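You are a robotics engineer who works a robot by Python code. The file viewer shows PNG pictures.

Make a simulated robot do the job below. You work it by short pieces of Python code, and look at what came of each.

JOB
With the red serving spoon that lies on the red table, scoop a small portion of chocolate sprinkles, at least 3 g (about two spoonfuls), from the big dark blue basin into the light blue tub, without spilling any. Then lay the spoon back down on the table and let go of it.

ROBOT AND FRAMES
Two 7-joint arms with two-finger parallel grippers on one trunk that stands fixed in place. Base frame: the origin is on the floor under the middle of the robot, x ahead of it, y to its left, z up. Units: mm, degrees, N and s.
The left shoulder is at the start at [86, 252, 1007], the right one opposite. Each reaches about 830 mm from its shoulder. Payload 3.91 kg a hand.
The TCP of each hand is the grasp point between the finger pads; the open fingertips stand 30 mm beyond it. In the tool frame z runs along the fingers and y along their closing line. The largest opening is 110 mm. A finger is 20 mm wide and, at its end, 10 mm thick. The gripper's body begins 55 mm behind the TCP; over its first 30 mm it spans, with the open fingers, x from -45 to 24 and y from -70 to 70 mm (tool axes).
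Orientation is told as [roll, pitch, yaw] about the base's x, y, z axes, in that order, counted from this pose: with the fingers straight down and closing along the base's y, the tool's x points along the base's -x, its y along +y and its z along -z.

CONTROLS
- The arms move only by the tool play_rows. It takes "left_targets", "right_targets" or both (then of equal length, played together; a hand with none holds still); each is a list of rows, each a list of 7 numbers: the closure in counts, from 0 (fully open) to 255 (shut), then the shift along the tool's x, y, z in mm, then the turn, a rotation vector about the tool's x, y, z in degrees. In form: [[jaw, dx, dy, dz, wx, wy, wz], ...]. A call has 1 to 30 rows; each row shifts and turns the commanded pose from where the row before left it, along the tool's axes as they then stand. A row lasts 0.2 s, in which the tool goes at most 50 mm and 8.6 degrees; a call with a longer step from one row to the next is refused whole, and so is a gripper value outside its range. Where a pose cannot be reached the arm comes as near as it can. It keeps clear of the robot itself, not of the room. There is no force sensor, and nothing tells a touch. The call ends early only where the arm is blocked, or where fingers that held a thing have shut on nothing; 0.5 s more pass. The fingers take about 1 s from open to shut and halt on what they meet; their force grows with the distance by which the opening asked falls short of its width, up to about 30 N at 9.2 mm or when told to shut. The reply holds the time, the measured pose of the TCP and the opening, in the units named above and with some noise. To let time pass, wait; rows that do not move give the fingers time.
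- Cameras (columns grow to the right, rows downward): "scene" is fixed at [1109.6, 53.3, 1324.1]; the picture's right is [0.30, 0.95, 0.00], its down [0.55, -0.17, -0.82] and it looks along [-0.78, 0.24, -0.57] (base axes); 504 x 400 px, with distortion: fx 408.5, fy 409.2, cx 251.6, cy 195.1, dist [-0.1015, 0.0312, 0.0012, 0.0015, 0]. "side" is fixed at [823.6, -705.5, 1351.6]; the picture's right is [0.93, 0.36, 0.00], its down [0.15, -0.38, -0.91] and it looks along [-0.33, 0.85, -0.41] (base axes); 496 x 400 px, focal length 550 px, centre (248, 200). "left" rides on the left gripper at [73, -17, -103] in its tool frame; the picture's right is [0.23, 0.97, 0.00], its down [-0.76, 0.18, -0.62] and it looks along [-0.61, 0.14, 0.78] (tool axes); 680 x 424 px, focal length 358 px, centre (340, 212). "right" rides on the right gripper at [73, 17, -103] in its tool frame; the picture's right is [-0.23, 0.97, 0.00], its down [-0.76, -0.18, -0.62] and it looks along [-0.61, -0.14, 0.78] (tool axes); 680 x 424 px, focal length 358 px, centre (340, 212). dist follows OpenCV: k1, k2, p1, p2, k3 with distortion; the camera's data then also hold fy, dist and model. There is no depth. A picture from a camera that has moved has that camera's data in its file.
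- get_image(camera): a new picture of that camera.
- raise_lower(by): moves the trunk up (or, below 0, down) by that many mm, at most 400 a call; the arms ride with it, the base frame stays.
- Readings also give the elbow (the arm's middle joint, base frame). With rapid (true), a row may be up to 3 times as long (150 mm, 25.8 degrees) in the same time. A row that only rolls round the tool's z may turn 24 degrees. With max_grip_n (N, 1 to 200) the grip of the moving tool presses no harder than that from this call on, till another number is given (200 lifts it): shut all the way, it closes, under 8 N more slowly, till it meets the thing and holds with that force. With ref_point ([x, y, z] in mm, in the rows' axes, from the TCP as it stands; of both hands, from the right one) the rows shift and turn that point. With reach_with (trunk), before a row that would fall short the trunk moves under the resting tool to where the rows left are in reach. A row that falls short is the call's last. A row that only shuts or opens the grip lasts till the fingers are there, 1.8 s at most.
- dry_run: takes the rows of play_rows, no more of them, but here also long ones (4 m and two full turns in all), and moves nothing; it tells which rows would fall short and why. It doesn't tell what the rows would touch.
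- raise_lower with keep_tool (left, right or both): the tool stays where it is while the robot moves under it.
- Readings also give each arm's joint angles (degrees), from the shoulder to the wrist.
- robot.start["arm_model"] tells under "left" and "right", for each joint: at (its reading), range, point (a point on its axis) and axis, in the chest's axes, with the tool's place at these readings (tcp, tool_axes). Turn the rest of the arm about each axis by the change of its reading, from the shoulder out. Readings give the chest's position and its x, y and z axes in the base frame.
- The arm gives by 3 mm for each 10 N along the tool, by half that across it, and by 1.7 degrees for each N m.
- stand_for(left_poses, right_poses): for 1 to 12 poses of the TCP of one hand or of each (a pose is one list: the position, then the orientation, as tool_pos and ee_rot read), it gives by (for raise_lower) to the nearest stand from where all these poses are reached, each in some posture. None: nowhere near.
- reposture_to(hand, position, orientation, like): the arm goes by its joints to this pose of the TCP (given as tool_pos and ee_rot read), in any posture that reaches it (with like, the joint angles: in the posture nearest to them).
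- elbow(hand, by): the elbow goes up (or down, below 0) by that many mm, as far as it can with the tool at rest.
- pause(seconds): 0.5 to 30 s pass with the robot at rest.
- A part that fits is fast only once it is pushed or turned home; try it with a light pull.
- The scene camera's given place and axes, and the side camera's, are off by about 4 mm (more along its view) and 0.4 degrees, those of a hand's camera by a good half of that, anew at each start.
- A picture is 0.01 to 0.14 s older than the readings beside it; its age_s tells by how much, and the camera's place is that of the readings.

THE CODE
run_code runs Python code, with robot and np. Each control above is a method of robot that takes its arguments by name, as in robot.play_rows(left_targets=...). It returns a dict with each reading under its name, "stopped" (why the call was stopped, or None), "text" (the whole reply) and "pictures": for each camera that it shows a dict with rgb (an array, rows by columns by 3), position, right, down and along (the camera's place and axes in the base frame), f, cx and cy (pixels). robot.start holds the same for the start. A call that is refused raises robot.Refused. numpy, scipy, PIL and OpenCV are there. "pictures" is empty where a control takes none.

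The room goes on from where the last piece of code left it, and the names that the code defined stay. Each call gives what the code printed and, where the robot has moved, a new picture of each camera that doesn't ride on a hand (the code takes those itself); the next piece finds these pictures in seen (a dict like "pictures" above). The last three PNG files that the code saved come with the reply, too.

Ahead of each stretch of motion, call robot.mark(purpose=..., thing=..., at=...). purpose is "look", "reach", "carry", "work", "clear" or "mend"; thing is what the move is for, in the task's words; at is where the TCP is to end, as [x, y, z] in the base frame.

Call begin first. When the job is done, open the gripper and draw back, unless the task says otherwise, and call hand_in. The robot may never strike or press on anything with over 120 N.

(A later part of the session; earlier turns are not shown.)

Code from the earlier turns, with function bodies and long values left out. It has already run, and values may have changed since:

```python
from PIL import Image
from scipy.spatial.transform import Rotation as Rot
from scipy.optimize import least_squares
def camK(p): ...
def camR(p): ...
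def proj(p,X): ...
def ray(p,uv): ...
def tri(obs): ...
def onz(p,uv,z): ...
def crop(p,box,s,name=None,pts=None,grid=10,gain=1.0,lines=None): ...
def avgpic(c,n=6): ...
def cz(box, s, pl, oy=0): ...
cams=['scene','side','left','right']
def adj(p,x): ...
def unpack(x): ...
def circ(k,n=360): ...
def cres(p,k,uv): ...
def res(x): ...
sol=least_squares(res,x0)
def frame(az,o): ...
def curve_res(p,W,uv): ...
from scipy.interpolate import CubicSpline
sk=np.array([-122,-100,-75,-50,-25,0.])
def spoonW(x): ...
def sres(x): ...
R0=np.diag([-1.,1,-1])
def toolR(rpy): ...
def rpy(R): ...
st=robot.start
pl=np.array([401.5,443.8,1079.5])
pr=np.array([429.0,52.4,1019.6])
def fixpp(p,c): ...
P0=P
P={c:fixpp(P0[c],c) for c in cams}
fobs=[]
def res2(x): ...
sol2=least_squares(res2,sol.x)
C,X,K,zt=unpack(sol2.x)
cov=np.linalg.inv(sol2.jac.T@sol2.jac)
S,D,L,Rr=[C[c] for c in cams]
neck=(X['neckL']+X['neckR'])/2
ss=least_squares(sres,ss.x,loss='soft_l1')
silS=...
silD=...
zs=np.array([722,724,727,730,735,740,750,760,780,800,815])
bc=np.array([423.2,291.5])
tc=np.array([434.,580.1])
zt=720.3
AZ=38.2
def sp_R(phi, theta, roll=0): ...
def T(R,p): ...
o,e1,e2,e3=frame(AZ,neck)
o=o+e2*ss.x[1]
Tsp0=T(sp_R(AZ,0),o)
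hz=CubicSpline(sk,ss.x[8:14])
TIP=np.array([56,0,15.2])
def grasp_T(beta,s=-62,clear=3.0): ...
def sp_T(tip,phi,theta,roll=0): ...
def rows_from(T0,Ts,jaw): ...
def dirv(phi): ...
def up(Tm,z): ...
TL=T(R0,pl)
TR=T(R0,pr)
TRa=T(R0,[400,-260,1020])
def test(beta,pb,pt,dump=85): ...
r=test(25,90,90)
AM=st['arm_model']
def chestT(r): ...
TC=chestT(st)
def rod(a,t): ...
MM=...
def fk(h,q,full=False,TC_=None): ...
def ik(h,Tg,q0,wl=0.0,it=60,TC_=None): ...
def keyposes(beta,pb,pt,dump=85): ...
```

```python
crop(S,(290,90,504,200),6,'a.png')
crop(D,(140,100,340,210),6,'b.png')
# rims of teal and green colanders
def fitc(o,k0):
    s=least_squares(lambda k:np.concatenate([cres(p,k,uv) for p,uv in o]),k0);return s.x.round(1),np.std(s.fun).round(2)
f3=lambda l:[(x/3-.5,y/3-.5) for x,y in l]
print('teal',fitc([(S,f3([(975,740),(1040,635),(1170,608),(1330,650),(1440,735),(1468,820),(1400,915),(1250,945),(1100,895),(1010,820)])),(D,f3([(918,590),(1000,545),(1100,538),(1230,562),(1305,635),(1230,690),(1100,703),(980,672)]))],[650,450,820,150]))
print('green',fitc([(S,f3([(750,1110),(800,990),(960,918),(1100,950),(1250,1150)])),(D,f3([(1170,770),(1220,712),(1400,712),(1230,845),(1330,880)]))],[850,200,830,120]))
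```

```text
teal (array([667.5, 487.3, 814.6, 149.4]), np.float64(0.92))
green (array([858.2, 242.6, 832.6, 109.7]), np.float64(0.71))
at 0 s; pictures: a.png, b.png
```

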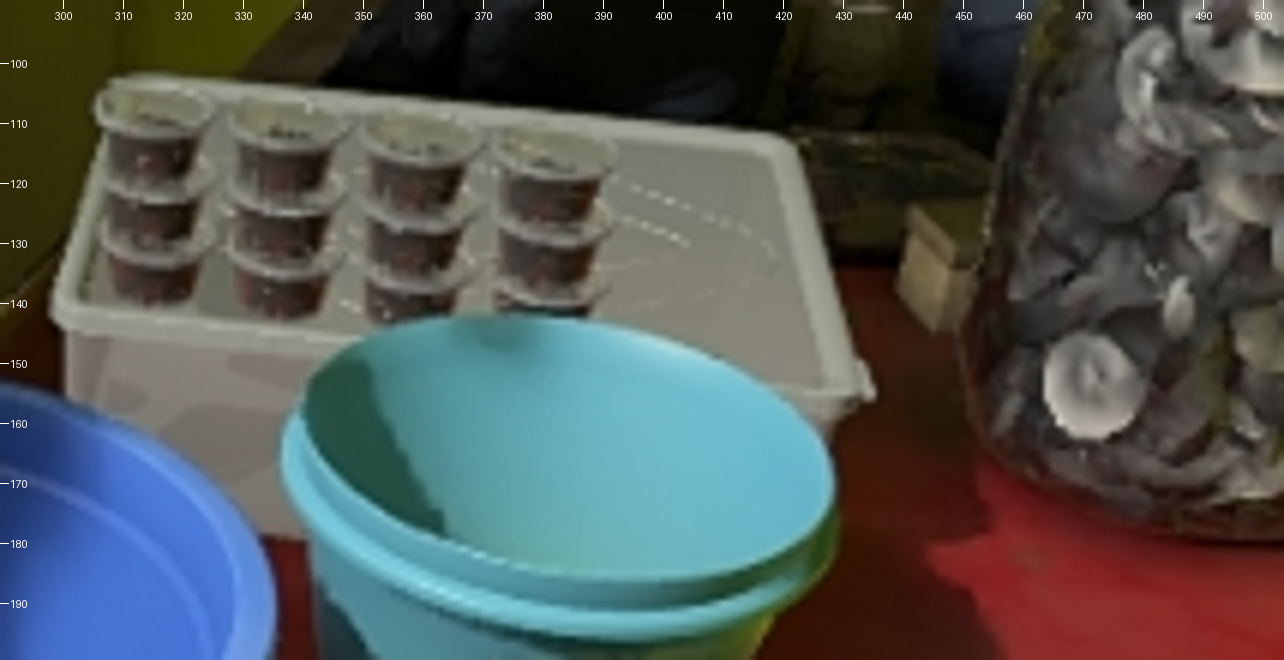

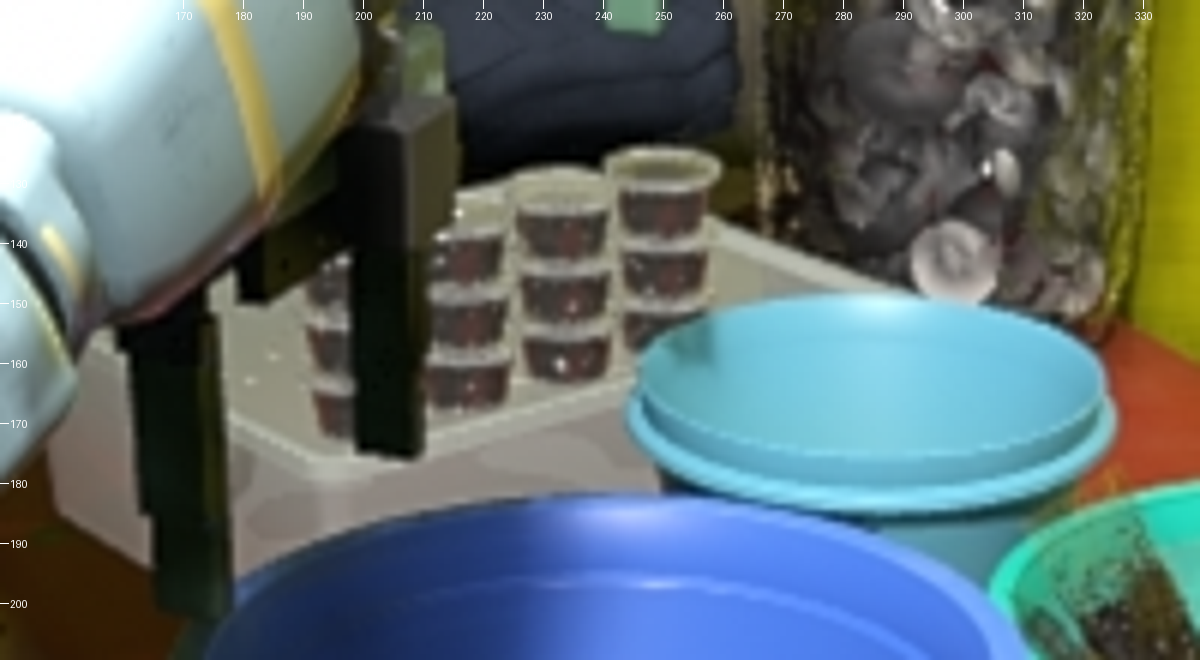

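```python
c4,e=tri([(S,(382.3,114.7)),(D,(250,127.3))]);print(c4,e)
c3,e=tri([(S,(359.8,112)),(D,(233,131))]);print(c3,e)
print(onz(S,[(337.5,109.7),(315.2,107.6)],c3[2]))
print('box corner',tri([(S,(298.5,141)),(D,(194,177.5))]))
print(onz(S,[(433,153),(421,112),(308,102)],825))
print('bag lid',tri([(S,(471.5,153.5)),(D,(298.5,143))]))
print('bag top',[ (D['position']+ray(D,uv)[0]*t).round() for uv in [(270,30),(298,2),(333,30)] for t in [1750]])
```

```text
[314.68444538 640.69056183 916.30125002] [array([ 0. , -0.4]), array([0.1, 0.4])]
[283.89379594 594.4426732  915.9295915 ] [array([ 0. , -0.3]), array([0.1, 0.3])]
[[256.88017598 545.54871233 915.9295915 ]
 [228.39862893 496.6504781  915.9295915 ]]
box corner (array([233.83699839, 453.85093445, 829.28500763]), [array([-0.,  0.]), array([-0., -0.])])
[[386.75513864 765.34065723 825.        ]
 [154.18630204 900.79543711 825.        ]
 [-16.84457882 592.21907777 825.        ]]
bag lid (array([377.01777693, 911.40685537, 796.1597593 ]), [array([ 0. , -0.2]), array([0.1, 0.2])])
bag top [array([ 265.,  940., 1135.]), array([ 341.,  972., 1215.]), array([ 448.,  992., 1137.])]
at 0 s; pictures: none, as the robot has not moved
```

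```python
import time
s0=np.array([86,252,1007.])
def pose_dir(d,dist):
    d=np.array(d,float);d/=np.linalg.norm(d)
    y=np.cross([0,0,1],d);y/=np.linalg.norm(y);x=np.cross(y,d)
    R=np.c_[x,y,d];return [float(v) for v in np.r_[s0+d*dist,rpy(R)]]
t0=time.time()
for d in [(-1,.5,0),(-.3,1,1),(0,1,1),(.5,1,1),(1,1,1.2)]:
    out=[]
    for dist in [800,830,850,880,910]:
        r=robot.stand_for(left_poses=[pose_dir(d,dist)]);out.append(r.get('by'))
        if time.time()-t0>100:break
    print(d,out,round(time.time()-t0))
    if time.time()-t0>100:break
print(r)
```

```text
code15:12: UserWarning: Gimbal lock detected. Setting third angle to zero since it is not possible to uniquely determine all angles.
  r=robot.stand_for(left_poses=[pose_dir(d,dist)]);out.append(r.get('by'))
(-1, 0.5, 0) [100.0, None, None, None, None] 1
(-0.3, 1, 1) [200.0, 200.0, 200.0, 200.0, 200.0] 1
(0, 1, 1) [200.0, 200.0, 200.0, 200.0, 200.0] 2
(0.5, 1, 1) [200.0, 200.0, 200.0, 200.0, None] 3
(1, 1, 1.2) [200.0, 200.0, 200.0, 200.0, None] 3
{'stopped': None, 'text': 'by: None', 'by': None, 'pictures': {}}
at 0 s; pictures: scene, side
```

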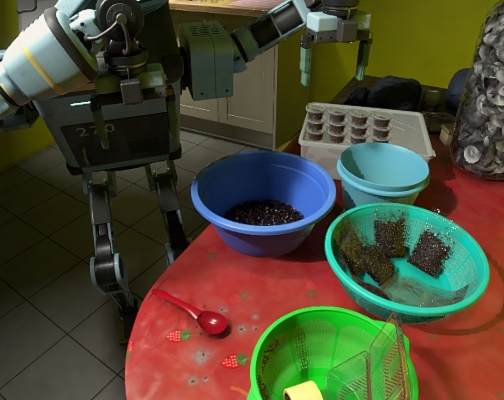

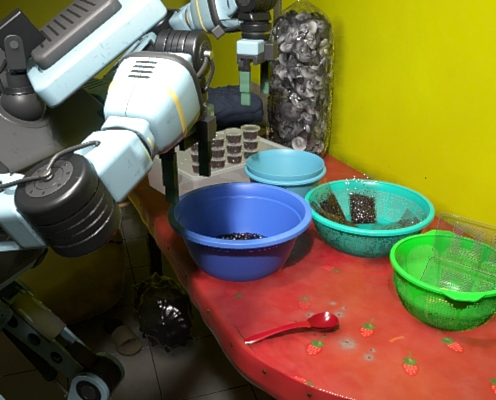

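```python
import warnings;warnings.filterwarnings('ignore')
bd={}
t0=time.time()
for d in [(-1,1,.5),(-.5,1,1),(0,1,1),(.6,1,1),(1,1,1.2),(1,.5,1.2)]:
    out=[]
    for dist in range(700,1000,10):
        b=robot.stand_for(left_poses=[pose_dir(d,dist)]).get('by');out.append((dist,b))
        if b is None:break
    mx={}
    for dist,b in out: mx[b]=dist
    bd[d]=mx;print(d,mx,round(time.time()-t0))
for b in [0.,100.,200.]:
    W=np.array([s0+np.array(d)/np.linalg.norm(d)*(m[b]+5-190) for d,m in bd.items() if b in m])
    if len(W)>=3:
        s=least_squares(lambda x:np.linalg.norm(W-[x[0],252,x[1]],axis=1)-x[2],[86,1007+b,600]);print(b,s.x.round(),s.fun.round())
```

```text
(-1, 1, 0.5) {0.0: 700, 100.0: 740, 200.0: 870, None: 880} 2
(-0.5, 1, 1) {0.0: 700, 100.0: 770, 200.0: 930, None: 940} 5
(0, 1, 1) {0.0: 700, 100.0: 770, 200.0: 920, None: 930} 8
(0.6, 1, 1) {0.0: 700, 100.0: 750, 200.0: 880, None: 890} 11
(1, 1, 1.2) {0.0: 700, 100.0: 750, 200.0: 880, None: 890} 13
(1, 0.5, 1.2) {0.0: 700, 100.0: 760, 200.0: 890, None: 900} 16
0.0 [  86. 1007.  515.] [-0. -0.  0. -0. -0.  0.]
100.0 [  67. 1112.  515.] [ 1. -1.  1. -3.  0.  2.]
200.0 [  39. 1201.  615.] [-0.  1.  0. -4.  4. -1.]
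at 0 s; pictures: scene, side
```

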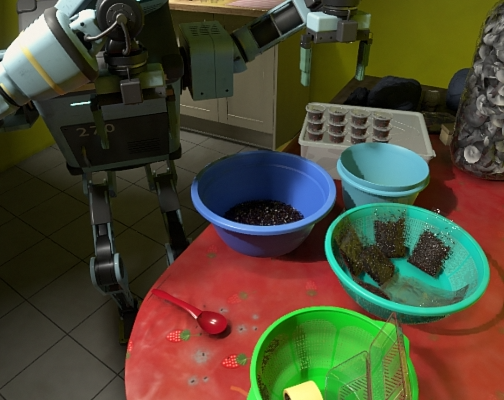

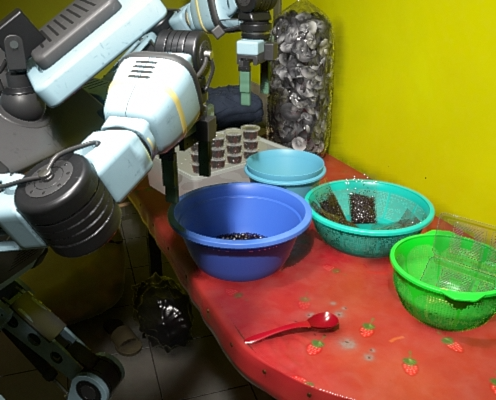

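```python
def interp(T0,T1,n):
    d=Rot.from_matrix(T0[:3,:3].T@T1[:3,:3]).as_rotvec()
    return [T(T0[:3,:3]@Rot.from_rotvec(d*u).as_matrix(),T0[:3,3]*(1-u)+T1[:3,3]*u) for u in np.arange(1,n+1)/n]
Rb=Rot.from_euler('y',24,degrees=True).as_matrix();TC2=T(Rb,np.array([63,0,1120])-Rb@[20,0,0])
for beta,pb,pt in [(30,90,90),(30,70,90),(30,60,60)]:
    Ks=keyposes(beta,pb,pt);q,e=ik('left',Ks[0],[125,13,-92,89,78,-100,112],TC_=TC2);print(beta,pb,pt);print(q.round())
    for a,b in zip(Ks[:-1],Ks[1:]):
        for Ti in interp(a,b,8): q,e=ik('left',Ti,q,TC_=TC2)
        ps=fk('left',q,True,TC2)[1];print(q.round(0),round(e,1),ps[3].round(0),ps[5].round(0))
# camera in tool frame (calibrated)
TLcam=np.linalg.inv(T(R0,pl))@T(camR(L).T,L['position']);print(TLcam.round(3))
def camfrom(Tt,base=None,Tc=None):
    M=Tt@(TLcam if Tc is None else Tc);q=dict(L if base is None else base);q['cx']=339.5;q['cy']=211.5
    q['position']=M[:3,3];q['right'],q['down'],q['along']=M[:3,:3].T;return q
def app(M,Pn): return np.atleast_2d(Pn)@M[:3,:3].T+M[:3,3]
SPW=[app(np.linalg.inv(Tsp0),w) for w in spoonW(ss.x)]
ims=[]
for beta in [15,25,30,40]:
    G=np.linalg.inv(grasp_T(beta));c=camfrom(np.eye(4))
    lines=[proj(c,app(G,w)) for w in SPW]
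    for sg in(1,-1):
        lines.append(proj(c,[[10,sg*6.3,-55],[10,sg*6.3,30],[10,sg*16,30],[11,sg*18,5],[11,sg*21,0],[11,sg*21,-55]]))
        lines.append(proj(c,[[-10,sg*6.3,-55],[-10,sg*6.3,30],[10,sg*6.3,30]]))
    ims.append(np.array(crop(L,(140,0,540,330),1,lines=lines,grid=0)))
Image.fromarray(np.vstack([np.hstack(ims[:2]),np.hstack(ims[2:])])).resize((1200,990)).save('a.png')
```

```text
30 90 90
[ 116.   10. -102.   86.   66.  -92.  116.]
[ 102.    6. -110.   75.   55.  -80.  119.] 0.0 [ 388.  256. 1042.] [501.  -3. 919.]
[ 116.   10. -102.   86.   66.  -92.  116.] 0.0 [ 396.  281. 1126.] [ 501.   -3. 1069.]
[113.  47. -83. 121.  93. -96. 164.] 0.0 [ 313.  474. 1120.] [ 423.  188. 1152.]
[ 95.  56. -87. 119.  82. -71. 152.] 0.0 [ 262.  512. 1054.] [ 423.  252. 1015.]
[ 97.  59. -92. 118.  74. -80. 151.] 0.0 [ 251.  521. 1060.] [423. 273. 998.]
[ 99.  46. -98. 116.  67. -97. 163.] 0.0 [ 308.  469. 1051.] [423. 191. 980.]
[ 110.   41.  -94.  119.   78. -115.  167.] 0.0 [ 332.  450. 1100.] [ 423.  156. 1073.]
[ 113.   73.  -97.  115.   64. -103.  132.] 0.0 [ 191.  561. 1114.] [ 434.  375. 1073.]
[113.  83. -92. 100.  94. -85. 106.] 0.0 [ 131.  579. 1117.] [ 434.  520. 1100.]
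[109.  83. -92.  80. 121. -86.  84.] 0.0 [ 131.  579. 1113.] [ 434.  626. 1077.]
[ 102.   73.  -93.   45.  146. -105.   62.] 0.0 [ 185.  562. 1093.] [ 434.  733. 1031.]
[120.  84. -88.  95. 106. -94. 103.] 0.0 [ 129.  579. 1128.] [ 434.  550. 1169.]
30 70 90
[ 116.   10. -102.   86.   66.  -92.  116.]
[ 102.    6. -110.   75.   55.  -80.  119.] 0.0 [ 388.  256. 1042.] [501.  -3. 919.]
[ 116.   10. -102.   86.   66.  -92.  116.] 0.0 [ 396.  281. 1126.] [ 501.   -3. 1069.]
[115.  50. -85. 129.  94. -94. 149.] 0.0 [ 299.  489. 1126.] [ 388.  194. 1152.]
[ 97.  58. -90. 122.  86. -72. 133.] 0.0 [ 256.  518. 1061.] [ 409.  254. 1015.]
[ 98.  60. -94. 119.  74. -79. 132.] 0.0 [ 249.  524. 1066.] [417. 274. 998.]
[ 100.   49. -100.  123.   59.  -95.  148.] 0.0 [ 296.  482. 1054.] [389. 197. 980.]
[ 111.   45.  -96.  129.   70. -112.  153.] 0.0 [ 319.  466. 1102.] [ 377.  164. 1073.]
[ 113.   73.  -97.  115.   64. -103.  132.] 0.0 [ 191.  561. 1114.] [ 434.  375. 1073.]
[112.  83. -92. 100.  94. -85. 106.] 0.0 [ 131.  579. 1117.] [ 434.  520. 1100.]
[109.  83. -92.  80. 121. -86.  84.] 0.0 [ 131.  579. 1113.] [ 434.  626. 1077.]
[ 102.   73.  -92.   45.  145. -105.   63.] 0.0 [ 185.  562. 1092.] [ 434.  733. 1031.]
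[120.  84. -88.  95. 106. -95. 103.] 0.0 [ 130.  579. 1128.] [ 434.  550. 1169.]
30 60 60
[ 116.   10. -102.   86.   66.  -92.  116.]
[ 102.    6. -110.   75.   55.  -80.  119.] 0.0 [ 388.  256. 1042.] [501.  -3. 919.]
[ 116.   10. -102.   86.   66.  -92.  116.] 0.0 [ 396.  281. 1126.] [ 501.   -3. 1069.]
[116.  53. -85. 132.  95. -94. 140.] 0.0 [ 289.  498. 1129.] [ 371.  202. 1152.]
[ 98.  59. -92. 124.  87. -73. 123.] 0.0 [ 253.  522. 1066.] [ 403.  257. 1015.]
[ 99.  60. -96. 120.  74. -78. 122.] 0.0 [ 248.  526. 1069.] [414. 275. 998.]
[ 100.   51. -102.  126.   56.  -93.  140.] 0.0 [ 288.  491. 1056.] [373. 205. 980.]
[ 111.   48.  -96.  134.   65. -110.  144.] 0.0 [ 309.  478. 1103.] [ 355.  174. 1073.]
[114.  91. -99. 133.  54. -90. 104.] 0.0 [  86.  585. 1115.] [ 331.  402. 1073.]
[117.  89. -96. 105.  94. -88.  76.] 0.0 [ 101.  584. 1118.] [ 404.  528. 1100.]
[114.  79. -98.  76. 117. -99.  57.] 0.0 [ 154.  573. 1116.] [ 457.  620. 1077.]
[ 104.   46. -141.    2.  164. -115.   19.] 72.8 [ 300.  478. 1054.] [ 506.  707. 1033.]
[   0.  -23.  -52.    2.  141. -115. -172.] 1162.3 [-40. 100. 841.] [-167.   -6.  581.]
[[   0.23    -0.759   -0.609   70.784]
 [   0.973    0.181    0.142  -16.499]
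 [   0.002   -0.625    0.78  -100.282]
 [   0.       0.       0.       1.   ]]
at 0 s; pictures: a.png
```

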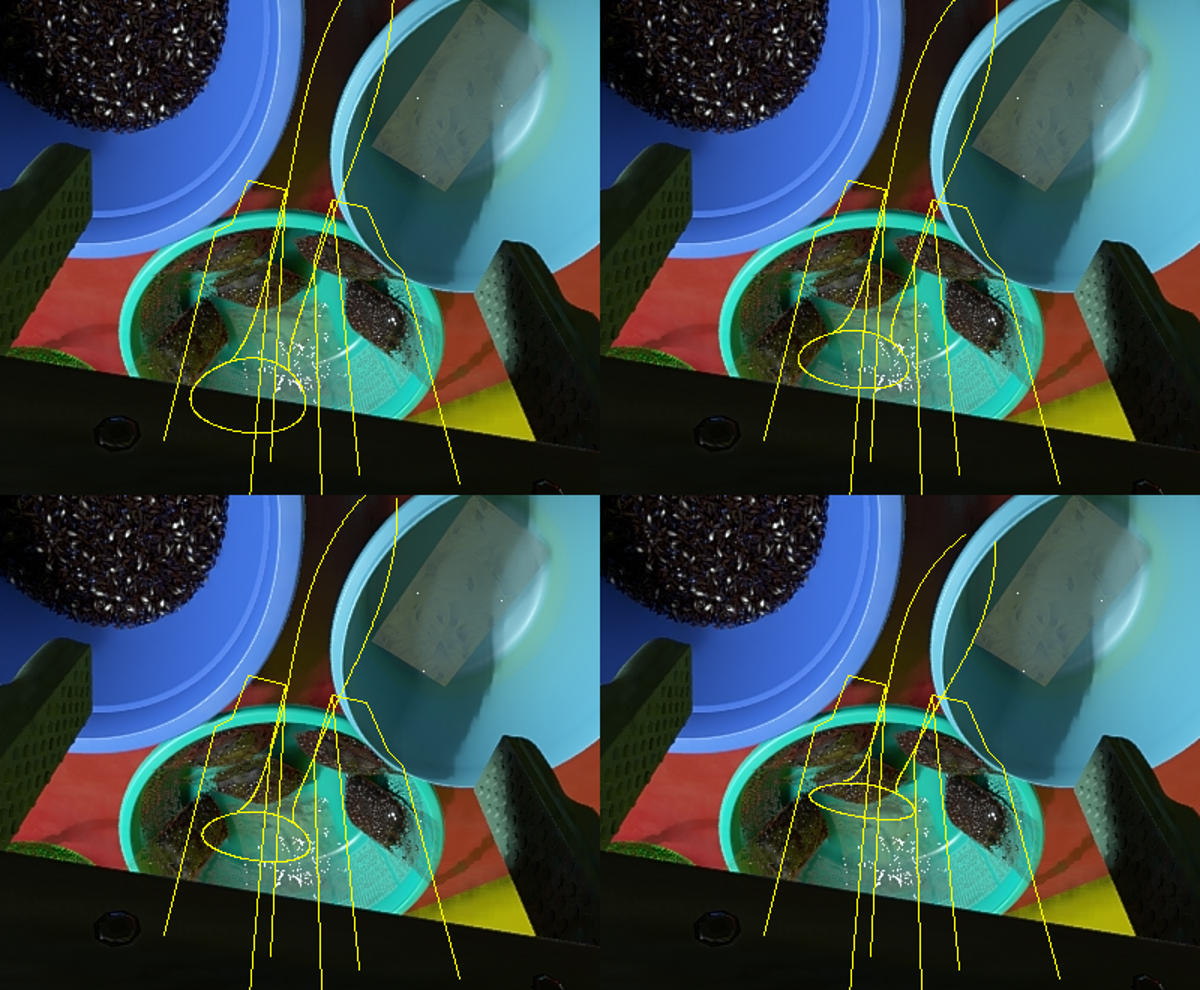

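```python
robot.mark(purpose='reach',thing='red serving spoon',at=[402,444,1079])
r=robot.raise_lower(by=110,keep_tool='both');print(r['text'])
def Tof(r,h): return T(toolR(r[h+'_ee_rot']),r[h+'_tool_pos'])
def ease(T0,T1,n):
    d=Rot.from_matrix(T0[:3,:3].T@T1[:3,:3]).as_rotvec();us=np.arange(1,n+1)/n;us=us*us*(3-2*us)
    return [T(T0[:3,:3]@Rot.from_rotvec(d*u).as_matrix(),T0[:3,3]*(1-u)+T1[:3,3]*u) for u in us]
if r['stopped'] is None:
    TRn=Tof(r,'right');TRa=T(R0,[400,-230,1020])
    rows=rows_from(TRn,ease(TRn,TRa,9),0)
    d=robot.dry_run(right_targets=rows);print(d['text'])
    if 'would fall short' not in d['text']:
        robot.mark(purpose='clear',thing='right hand out of the way to the red serving spoon',at=[400,-230,1020])
        r=robot.play_rows(right_targets=rows);print(r['text'])
```

```text
time_s: 2.3
left_tool_pos: [402.6, 443.5, 1079.1]
left_ee_rot: [-0.1, 0.0, 0.0]
left_opening: 110.3
left_joint angles: [18.2, 109.7, 25.3, 110.4, 113.0, -95.5, 27.8]
left_elbow: [119.4, 561.6, 1228.3]
right_tool_pos: [429.1, 52.2, 1018.2]
right_ee_rot: [0.0, 0.1, 0.0]
right_opening: 110.1
right_joint angles: [119.5, 3.4, -73.8, 93.8, 91.7, -106.2, 90.8]
right_elbow: [403.2, -240.7, 1123.2]
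trunk travel left (down, up): [-376.0, 138.0]
chest position: [52.0, 0.5, 1120.4]
chest axes: [[0.8746, 0.0, -0.4848], [0.0, 1.0, 0.0], [0.4848, 0.0, 0.8746]]
every row is in reach
time_s: 4.5
left_tool_pos: [402.6, 443.4, 1079.8]
left_ee_rot: [-0.1, 0.0, 0.0]
left_opening: 110.3
left_joint angles: [18.2, 109.7, 25.3, 110.4, 113.0, -95.5, 27.8]
left_elbow: [118.2, 561.7, 1229.6]
right_tool_pos: [399.0, -229.7, 1020.2]
right_ee_rot: [0.1, 0.1, 0.0]
right_opening: 110.1
right_joint angles: [125.5, 54.8, -78.0, 125.8, 103.5, -101.7, 72.8]
right_elbow: [283.2, -506.4, 1142.2]
right joints allow a turn about the tool's z of: [100.0, -240.0]
trunk travel left (down, up): [-376.0, 138.0]
chest position: [51.8, -1.1, 1120.3]
chest axes: [[0.875, 0.0, -0.4841], [0.0001, 1.0, 0.0], [0.4841, -0.0001, 0.875]]
at 4 s; pictures: scene, side
```

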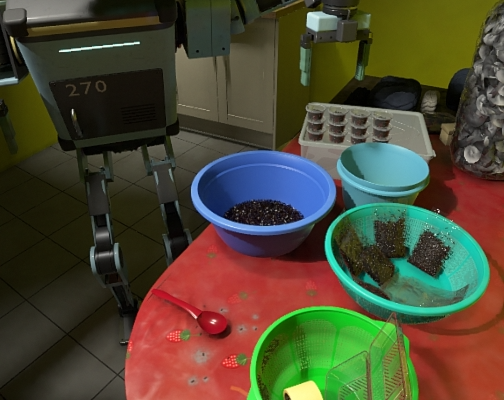

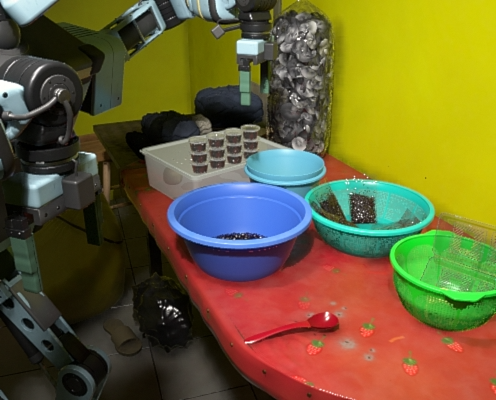

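```python
last=r
TC=chestT(r);TC[1,3]=0
BETA=25;G=grasp_T(BETA);Tg=Tsp0@G;Tpre=up(Tg,90)
print(Tg[:3,3],rpy(Tg[:3,:3]))
TLn=Tof(r,'left')
print(robot.dry_run(left_targets=rows_from(TLn,ease(TLn,Tpre,20)+[Tg],150))['text'])
q0=np.array(r['left_joint angles']);print(fk('left',q0)[:3,3])
for seed in [[110,5,-105,80,60,-90,116],[120,10,-100,80,70,-85,116],[130,12,-100,80,80,-85,110]]:
    q1,e=ik('left',Tpre,seed);print(q1.round(),e)
    for u in np.linspace(0,1,7):
        M,ps,_=fk('left',q0+(q1-q0)*u,True);print('  ',M[:3,3].round(),rpy(M[:3,:3]).round(),ps[3].round())
pR=avgpic('right',3);crop(pR,(0,0,680,424),2,'a.png',grid=20)
```

```text
[577.05892559  56.91656069 754.71541623] [  0.  -25.   38.2]
left hand would fall short: row 14, 15, 16, 17, 18, 19, 20, 21 (row 14: joint 2 at its end (1 is at the shoulder); short by 22.0 mm and 2.0 degrees; another posture of the arm reaches the last pose; with reach_with the robot looks for a place from which the rows are in reach)
[ 401.88295661  443.69482188 1079.07152595]
[ 114.   11. -100.   84.   63.  -89.  114.] 3.422721007448474e-05
   [ 402.  444. 1079.] [-0. -0.  0.] [ 119.  561. 1228.]
   [401. 495. 995.] [-9.  3. 25.] [  97.  584. 1135.]
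   [427. 464. 897.] [-14.  12.  38.] [ 127.  574. 1043.]
   [473. 366. 827.] [-11.  18.  44.] [197. 532. 982.]
   [515. 240. 802.] [-6. 15. 44.] [285. 465. 970.]
   [544. 130. 810.] [-1.  0. 41.] [ 360.  380. 1007.]
   [577.  57. 845.] [ -0. -25.  38.] [ 400.  287. 1078.]
[ 118.   10. -104.   84.   67.  -85.  116.] 6.576512939427974e-06
   [ 402.  444. 1079.] [-0. -0.  0.] [ 119.  561. 1228.]
   [402. 493. 994.] [-10.   3.  25.] [  97.  584. 1134.]
   [429. 457. 896.] [-15.  13.  38.] [ 129.  574. 1042.]
   [476. 353. 828.] [-13.  19.  43.] [202. 531. 983.]
   [515. 225. 805.] [-7. 16. 43.] [291. 462. 976.]
   [542. 119. 812.] [-1.  1. 41.] [ 365.  377. 1019.]
   [577.  57. 845.] [ -0. -25.  38.] [ 402.  284. 1095.]
[ 121.    9. -110.   84.   71.  -82.  117.] 0.0008542996251758137
   [ 402.  444. 1079.] [-0. -0.  0.] [ 119.  561. 1228.]
   [402. 490. 992.] [-11.   3.  25.] [  97.  584. 1133.]
   [432. 448. 894.] [-16.  14.  38.] [ 131.  573. 1040.]
   [479. 337. 830.] [-14.  21.  42.] [208. 529. 984.]
   [514. 207. 808.] [-8. 17. 42.] [299. 458. 982.]
   [538. 106. 814.] [-2.  2. 40.] [ 371.  371. 1032.]
   [577.  57. 845.] [ -0. -25.  38.] [ 402.  278. 1114.]
at 4 s; pictures: scene, side, a.png
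```

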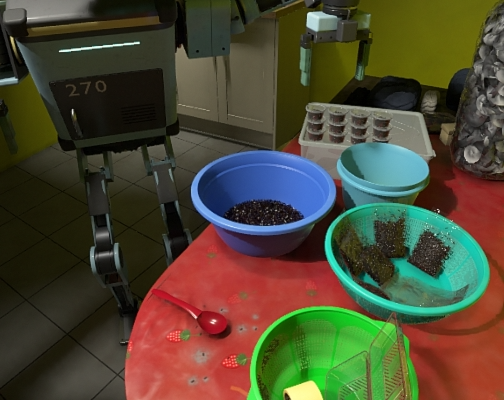

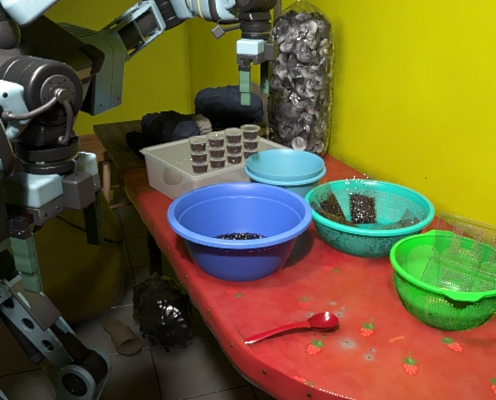

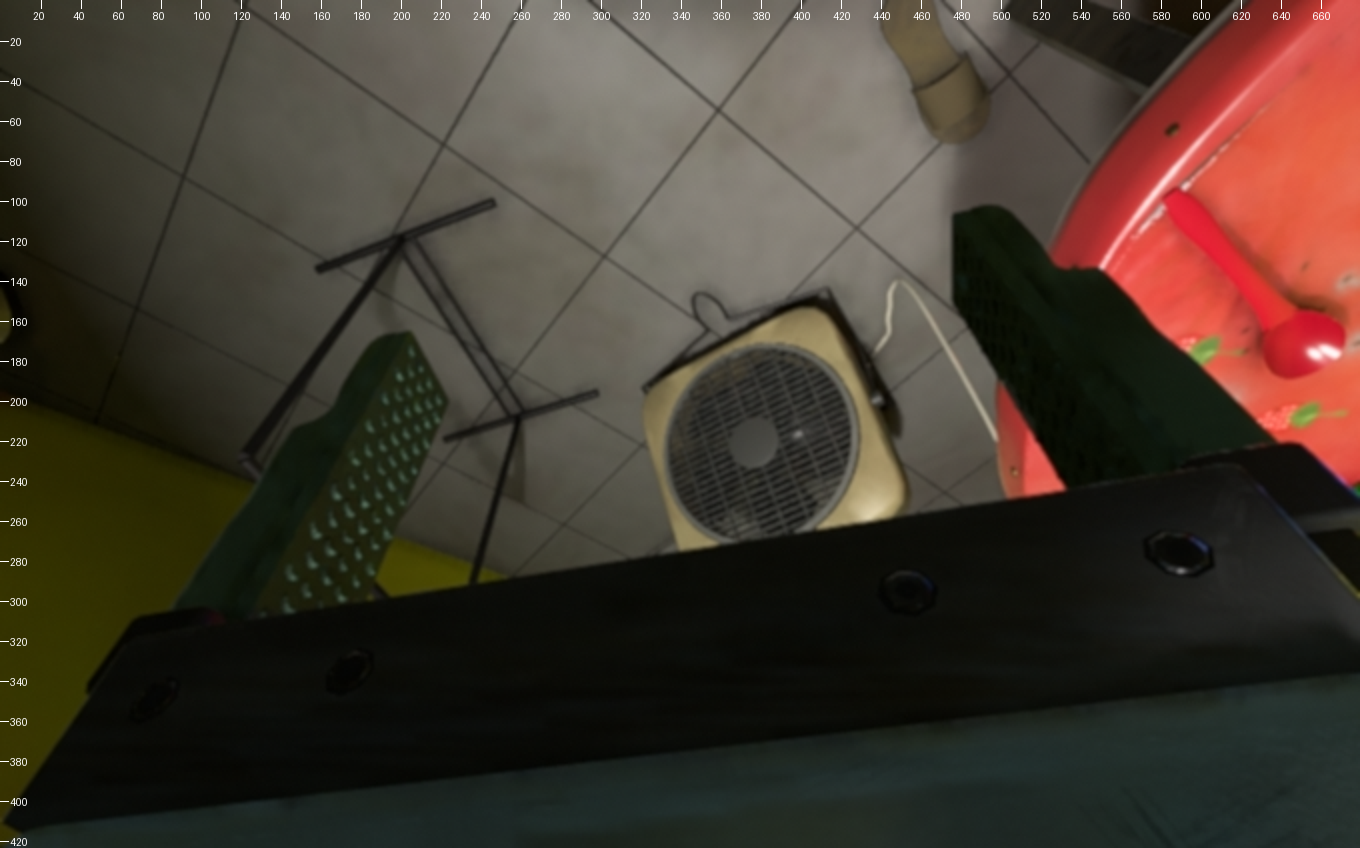

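```python
for pos,ori in [([450,340,1020],[0,-7,12]),([470,300,1000],[0,-10,16]),([490,260,980],[0,-12,20])]:
  Tm=T(toolR(ori),pos)
  for seed in [[105,60,-75,110,95,-90,75],[120,60,-85,110,100,-90,70]]:
    q1,e=ik('left',Tm,seed);print(pos,q1.round(),round(e,2))
    for u in np.linspace(0,1,6)[1:]:
        M,ps,_=fk('left',q0+(q1-q0)*u,True);print('  ',M[:3,3].round(),rpy(M[:3,:3]).round(),ps[3].round())
```

```text
[450, 340, 1020] [ 118.   67.  -70.  118.   92. -103.   62.] 0.0
   [ 382.  475. 1054.] [-4. -1. 11.] [  88.  578. 1182.]
   [ 382.  469. 1022.] [-8. -0. 17.] [  90.  585. 1133.]
   [ 402.  434. 1002.] [-9.  0. 18.] [ 123.  582. 1098.]
   [ 428.  385. 1002.] [-7. -2. 15.] [ 173.  569. 1091.]
   [ 450.  340. 1020.] [ 0. -7. 12.] [ 224.  548. 1118.]
[450, 340, 1020] [128.  68. -83. 118.  94. -99.  62.] 0.0
   [ 381.  475. 1052.] [-4. -1. 12.] [  86.  578. 1183.]
   [ 384.  466. 1019.] [-9. -0. 17.] [  88.  585. 1134.]
   [405. 428. 999.] [-11.   0.  17.] [ 123.  582. 1102.]
   [ 430.  378. 1001.] [-8. -2. 15.] [ 173.  570. 1102.]
   [ 450.  340. 1020.] [-0. -7. 12.] [ 217.  550. 1139.]
[470, 300, 1000] [ 117.   61.  -73.  119.   86. -101.   72.] 0.0
   [ 384.  475. 1044.] [-4. -1. 13.] [  90.  579. 1175.]
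   [ 390.  463. 1005.] [-8.  0. 20.] [  98.  585. 1119.]
   [416. 416. 980.] [-10.   1.  21.] [ 140.  577. 1081.]
   [446. 355. 980.] [-7. -2. 19.] [ 199.  558. 1077.]
   [ 470.  300. 1000.] [ -0. -10.  16.] [ 257.  529. 1112.]
[470, 300, 1000] [127.  62. -85. 119.  89. -95.  72.] 0.0
   [ 384.  475. 1043.] [-5. -1. 14.] [  87.  579. 1175.]
   [ 393.  458. 1002.] [-10.   0.  20.] [  97.  585. 1120.]
   [420. 407. 979.] [-12.   1.  21.] [ 141.  578. 1087.]
   [449. 346. 980.] [-9. -2. 19.] [ 200.  559. 1092.]
   [ 470.  300. 1000.] [ -0. -10.  16.] [ 251.  531. 1138.]
[490, 260, 980] [116.  53. -76. 117.  81. -99.  81.] 0.0
   [ 387.  477. 1035.] [-5. -0. 16.] [  91.  581. 1166.]
   [399. 458. 986.] [-9.  2. 23.] [ 106.  584. 1103.]
   [431. 400. 958.] [-10.   2.  25.] [ 158.  571. 1063.]
   [465. 325. 958.] [-7. -2. 23.] [ 228.  542. 1062.]
   [490. 260. 980.] [ -0. -12.  20.] [ 291.  502. 1105.]
[490, 260, 980] [125.  54. -88. 117.  85. -93.  82.] 0.0
   [ 387.  476. 1033.] [-6. -1. 16.] [  89.  581. 1167.]
   [402. 451. 984.] [-11.   2.  24.] [ 106.  584. 1105.]
   [435. 388. 958.] [-13.   2.  25.] [ 161.  571. 1070.]
   [467. 313. 960.] [-9. -2. 22.] [ 230.  543. 1080.]
   [490. 260. 980.] [ -0. -12.  20.] [ 287.  505. 1136.]
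at 4 s; pictures: none, as the robot has not moved
```

```python
robot.mark(purpose='reach',thing='red serving spoon',at=[float(v) for v in Tg[:3,3].round()])
r=robot.reposture_to(hand='left',position=[450,340,1020],orientation=[0,-7,12],like=[124,68,-78,118,93,-100,62]);print(r['text'])
rA=r;pA=avgpic('left',4)
def smooth_path(keys,n,ease_in=True,ease_out=True):
    # keys: list of 4x4; cubic spline by chord length, eased in time
    from scipy.spatial.transform import RotationSpline
    Pn=np.array([k[:3,3] for k in keys]);Rs=Rot.from_matrix([k[:3,:3] for k in keys])
    dl=np.linalg.norm(np.diff(Pn,axis=0),axis=1)+np.degrees((Rs[:-1].inv()*Rs[1:]).magnitude())*2
    s=np.r_[0,np.cumsum(dl)];s/=s[-1]
    from scipy.interpolate import PchipInterpolator
    u=np.arange(1,n+1)/n
    u=.25*u+.75*u*u*(3-2*u)
    rv=(Rs[0].inv()*Rs).as_rotvec()
    pp=PchipInterpolator(s,Pn)(u);rr=PchipInterpolator(s,rv)(u)
    return [T((Rs[0]*Rot.from_rotvec(b)).as_matrix(),a) for a,b in zip(pp,rr)]
if r['stopped'] is None:
    Tcmd=T(toolR([0,-7,12]),[450,340,1020])
    Tpre=up(Tg,55)
    path=smooth_path([Tcmd,T(toolR([0,-22,34]),[555,105,915]),Tpre],13)
    rows=rows_from(Tcmd,path,np.minimum(np.linspace(20,200,13),155).round())
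    print(np.abs(np.array(rows)).max(0))
    d=robot.dry_run(left_targets=rows);print(d['text'])
    if 'would fall short' not in d['text']:
        r=robot.play_rows(left_targets=rows);print(r['text']);Tcmd=Tpre
        rB=r;pB=avgpic('left',4);crop(pA,(0,0,680,424),2,'a.png',grid=20);crop(pB,(0,0,680,424),2,'b.png',grid=20,lines=[proj(camfrom(Tcmd),app(Tsp0,w)) for w in SPW])
```

```text
time_s: 9.0
left_tool_pos: [449.9, 340.2, 1019.5]
left_ee_rot: [0.2, -6.9, 12.2]
left_opening: 110.3
left_joint angles: [120.6, 67.7, -74.2, 118.2, 92.6, -101.9, 62.5]
left_elbow: [222.4, 551.1, 1126.8]
right_tool_pos: [399.2, -229.4, 1020.1]
right_ee_rot: [0.0, 0.1, 0.0]
right_opening: 110.1
right_joint angles: [125.0, 54.7, -77.8, 125.8, 103.2, -101.7, 72.8]
right_elbow: [283.2, -506.4, 1142.2]
trunk travel left (down, up): [-376.0, 138.0]
chest position: [51.6, 0.0, 1122.6]
chest axes: [[0.8758, 0.0, -0.4827], [0.0, 1.0, 0.0], [0.4827, 0.0, 0.8758]]
[155.          14.33052477  36.94769722  26.33920697   0.7766075    2.14025144   3.08951514]
every row is in reach
time_s: 12.1
left_tool_pos: [578.9, 58.8, 810.9]
left_ee_rot: [0.2, -25.0, 38.0]
left_opening: 43.1
left_joint angles: [105.8, 11.1, -94.2, 81.4, 54.8, -90.6, 111.3]
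left_elbow: [392.9, 287.6, 1031.4]
right_tool_pos: [399.0, -229.3, 1020.3]
right_ee_rot: [0.0, 0.1, 0.0]
right_opening: 110.1
right_joint angles: [125.1, 54.7, -77.8, 125.8, 103.2, -101.8, 72.9]
right_elbow: [282.6, -506.8, 1140.4]
left joints allow a turn about the tool's z of: [290.0, -110.0]
trunk travel left (down, up): [-376.0, 138.0]
chest position: [51.6, 0.1, 1122.2]
chest axes: [[0.8756, -0.0001, -0.4831], [0.0, 1.0, -0.0001], [0.4831, 0.0001, 0.8756]]
at 12 s; pictures: scene, side, a.png, b.png
```

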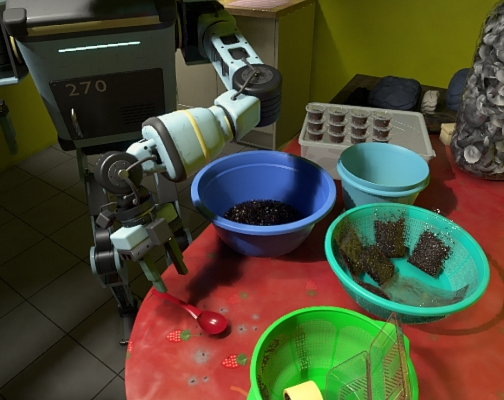

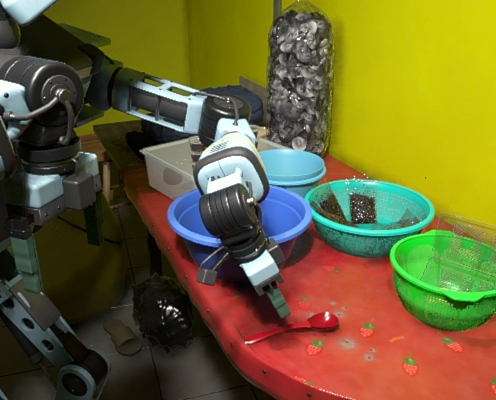

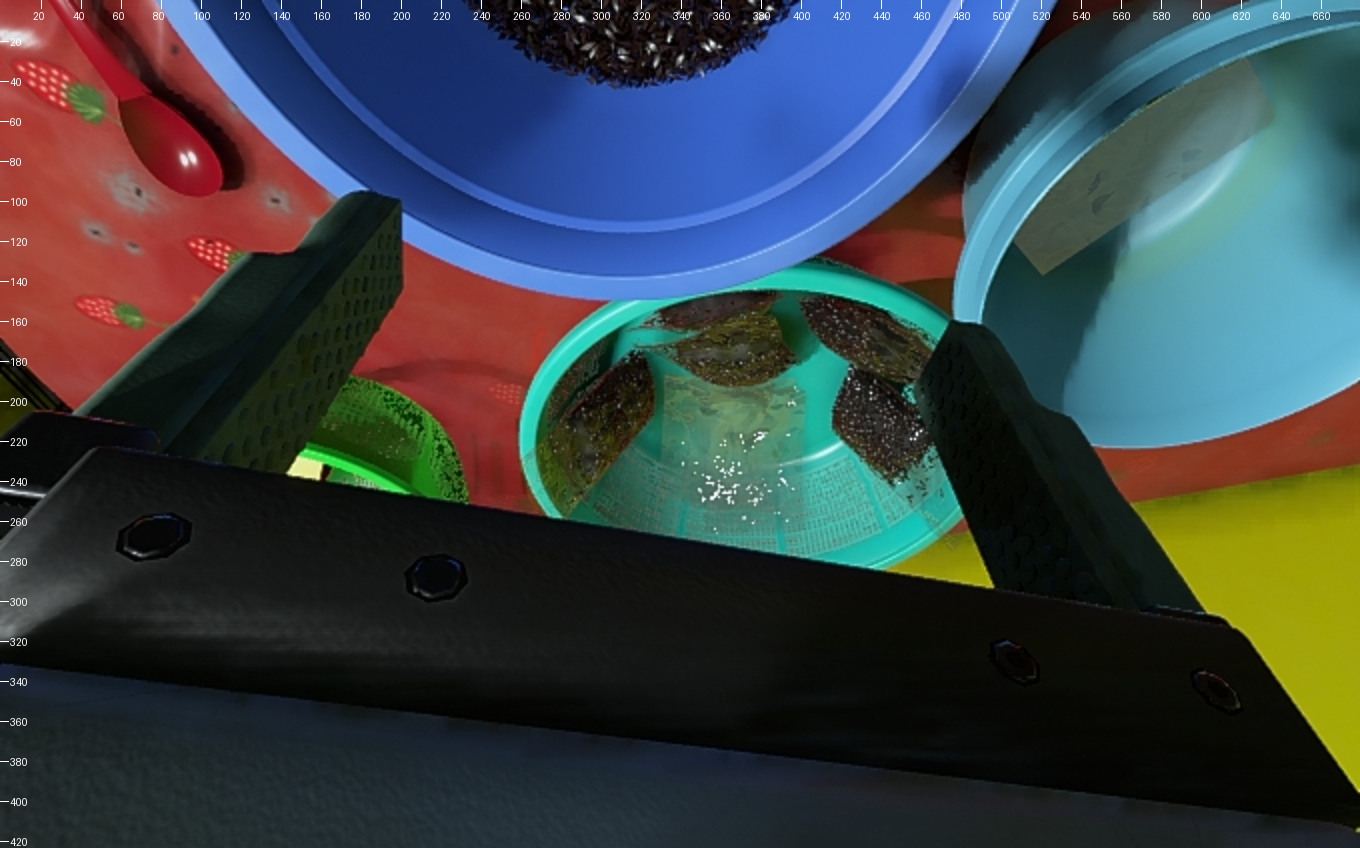

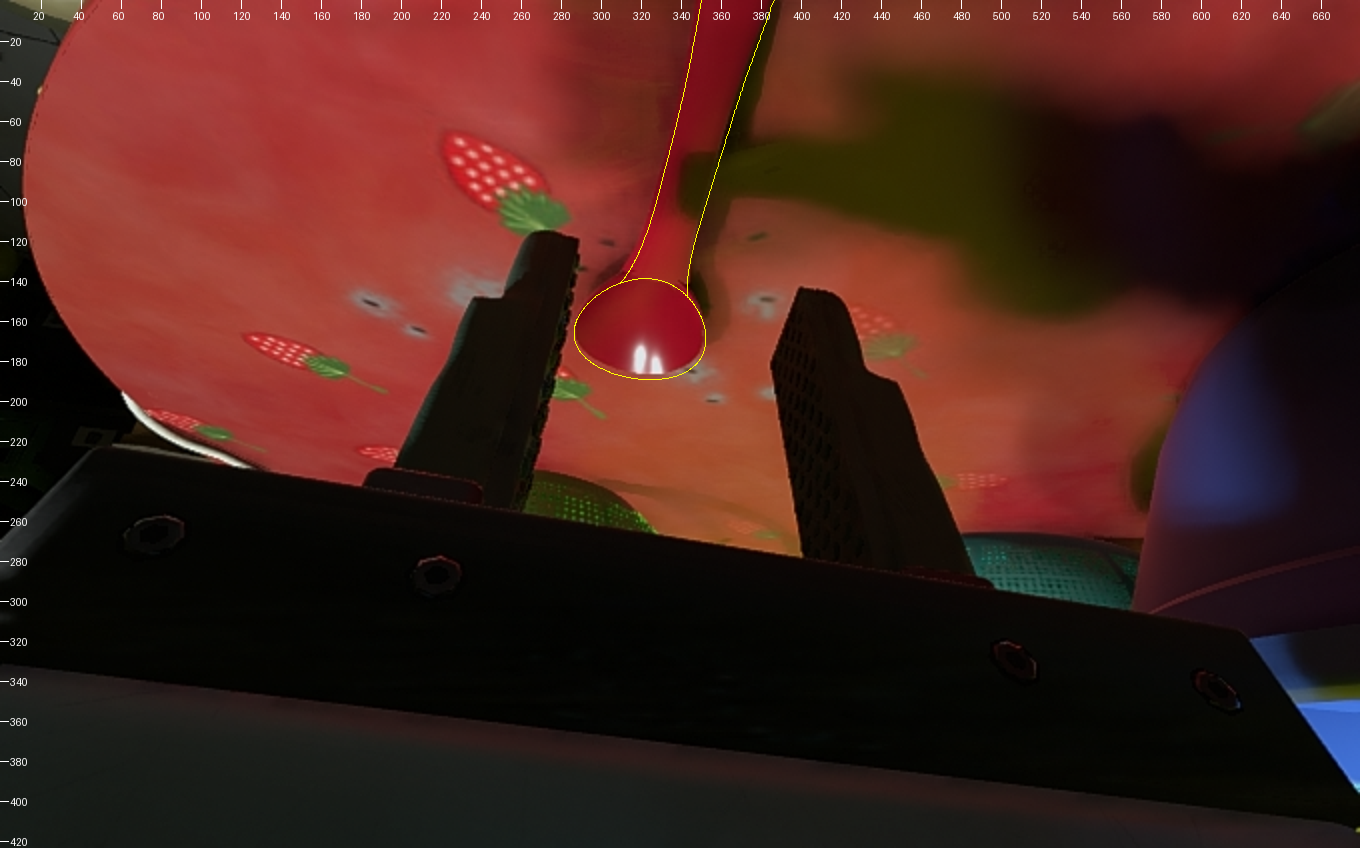

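```python
Tc_nom=np.linalg.inv(T(R0,pl))@T(camR(P['left']).T,P['left']['position']);print(Tc_nom.round(3))
def tool_from_pic(p): return T(camR(p).T,p['position'])@np.linalg.inv(Tc_nom)
for p,rr in [(pA,rA),(pB,rB)]:
    M=tool_from_pic(p);print(M[:3,3].round(1),rpy(M[:3,:3]).round(2),rr['left_tool_pos'],rr['left_ee_rot'])
    M=fk('left',rr['left_joint angles'],TC_=chestT(rr));print(' fk',M[:3,3].round(1),rpy(M[:3,:3]).round(2))
cB=camfrom(tool_from_pic(pB),pB);cA=camfrom(tool_from_pic(pA),pA)
XX=np.array(list(X.values()))
print(dict(zip(X,proj(cB,XX).round(1))));print(dict(zip(X,proj(cA,XX).round(1))))
crop(cB,(170,60,410,220),6,'a.png',pts=proj(cB,XX),gain=1.3)
crop(cA,(0,0,170,140),7,'b.png',pts=proj(cA,XX),gain=1.3)
a=crop(S,(180,300,270,395),8);b=crop(D,(320,290,400,370),8)
im=Image.new('RGB',(720+640,760));im.paste(a,(0,0));im.paste(b,(720,0));im.save('c.png')
```

```text
[[   0.226   -0.761   -0.608   73.8  ]
 [   0.974    0.176    0.142  -16.8  ]
 [  -0.001   -0.624    0.781 -103.3  ]
 [   0.       0.       0.       1.   ]]
[ 449.9  338.5 1020.8] [-0.03 -6.85 12.25] [449.9, 340.2, 1019.5] [0.2, -6.9, 12.2]
 fk [ 450.5  340.2 1021. ] [ 0.08 -6.96 12.21]
[579.6  58.3 810.9] [  0.15 -24.98  38.02] [578.9, 58.8, 810.9] [0.2, -25.0, 38.0]
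 fk [578.6  58.3 811.8] [  0.18 -25.    37.99]
{'dot1': array([381.4, 117. ]), 'dot2': array([385., 150.]), 'dot3': array([345.9, 185.5]), 'dot4': array([249.4, 150.5]), 'leaf': array([266.8, 106.7]), 'h_end': array([ 399.3, -118.6]), 'neckL': array([344.6, 142. ]), 'neckR': array([314.4, 134.8])}
{'dot1': array([89.8, 24.7]), 'dot2': array([119.8,  51.7]), 'dot3': array([138.6, 100.4]), 'dot4': array([70.4, 95.7]), 'leaf': array([45. , 51.6]), 'h_end': array([ -31.2, -102.9]), 'neckL': array([77.7, 47.2]), 'neckR': array([61.8, 50.3])}
at 12 s; pictures: a.png, b.png, c.png
```

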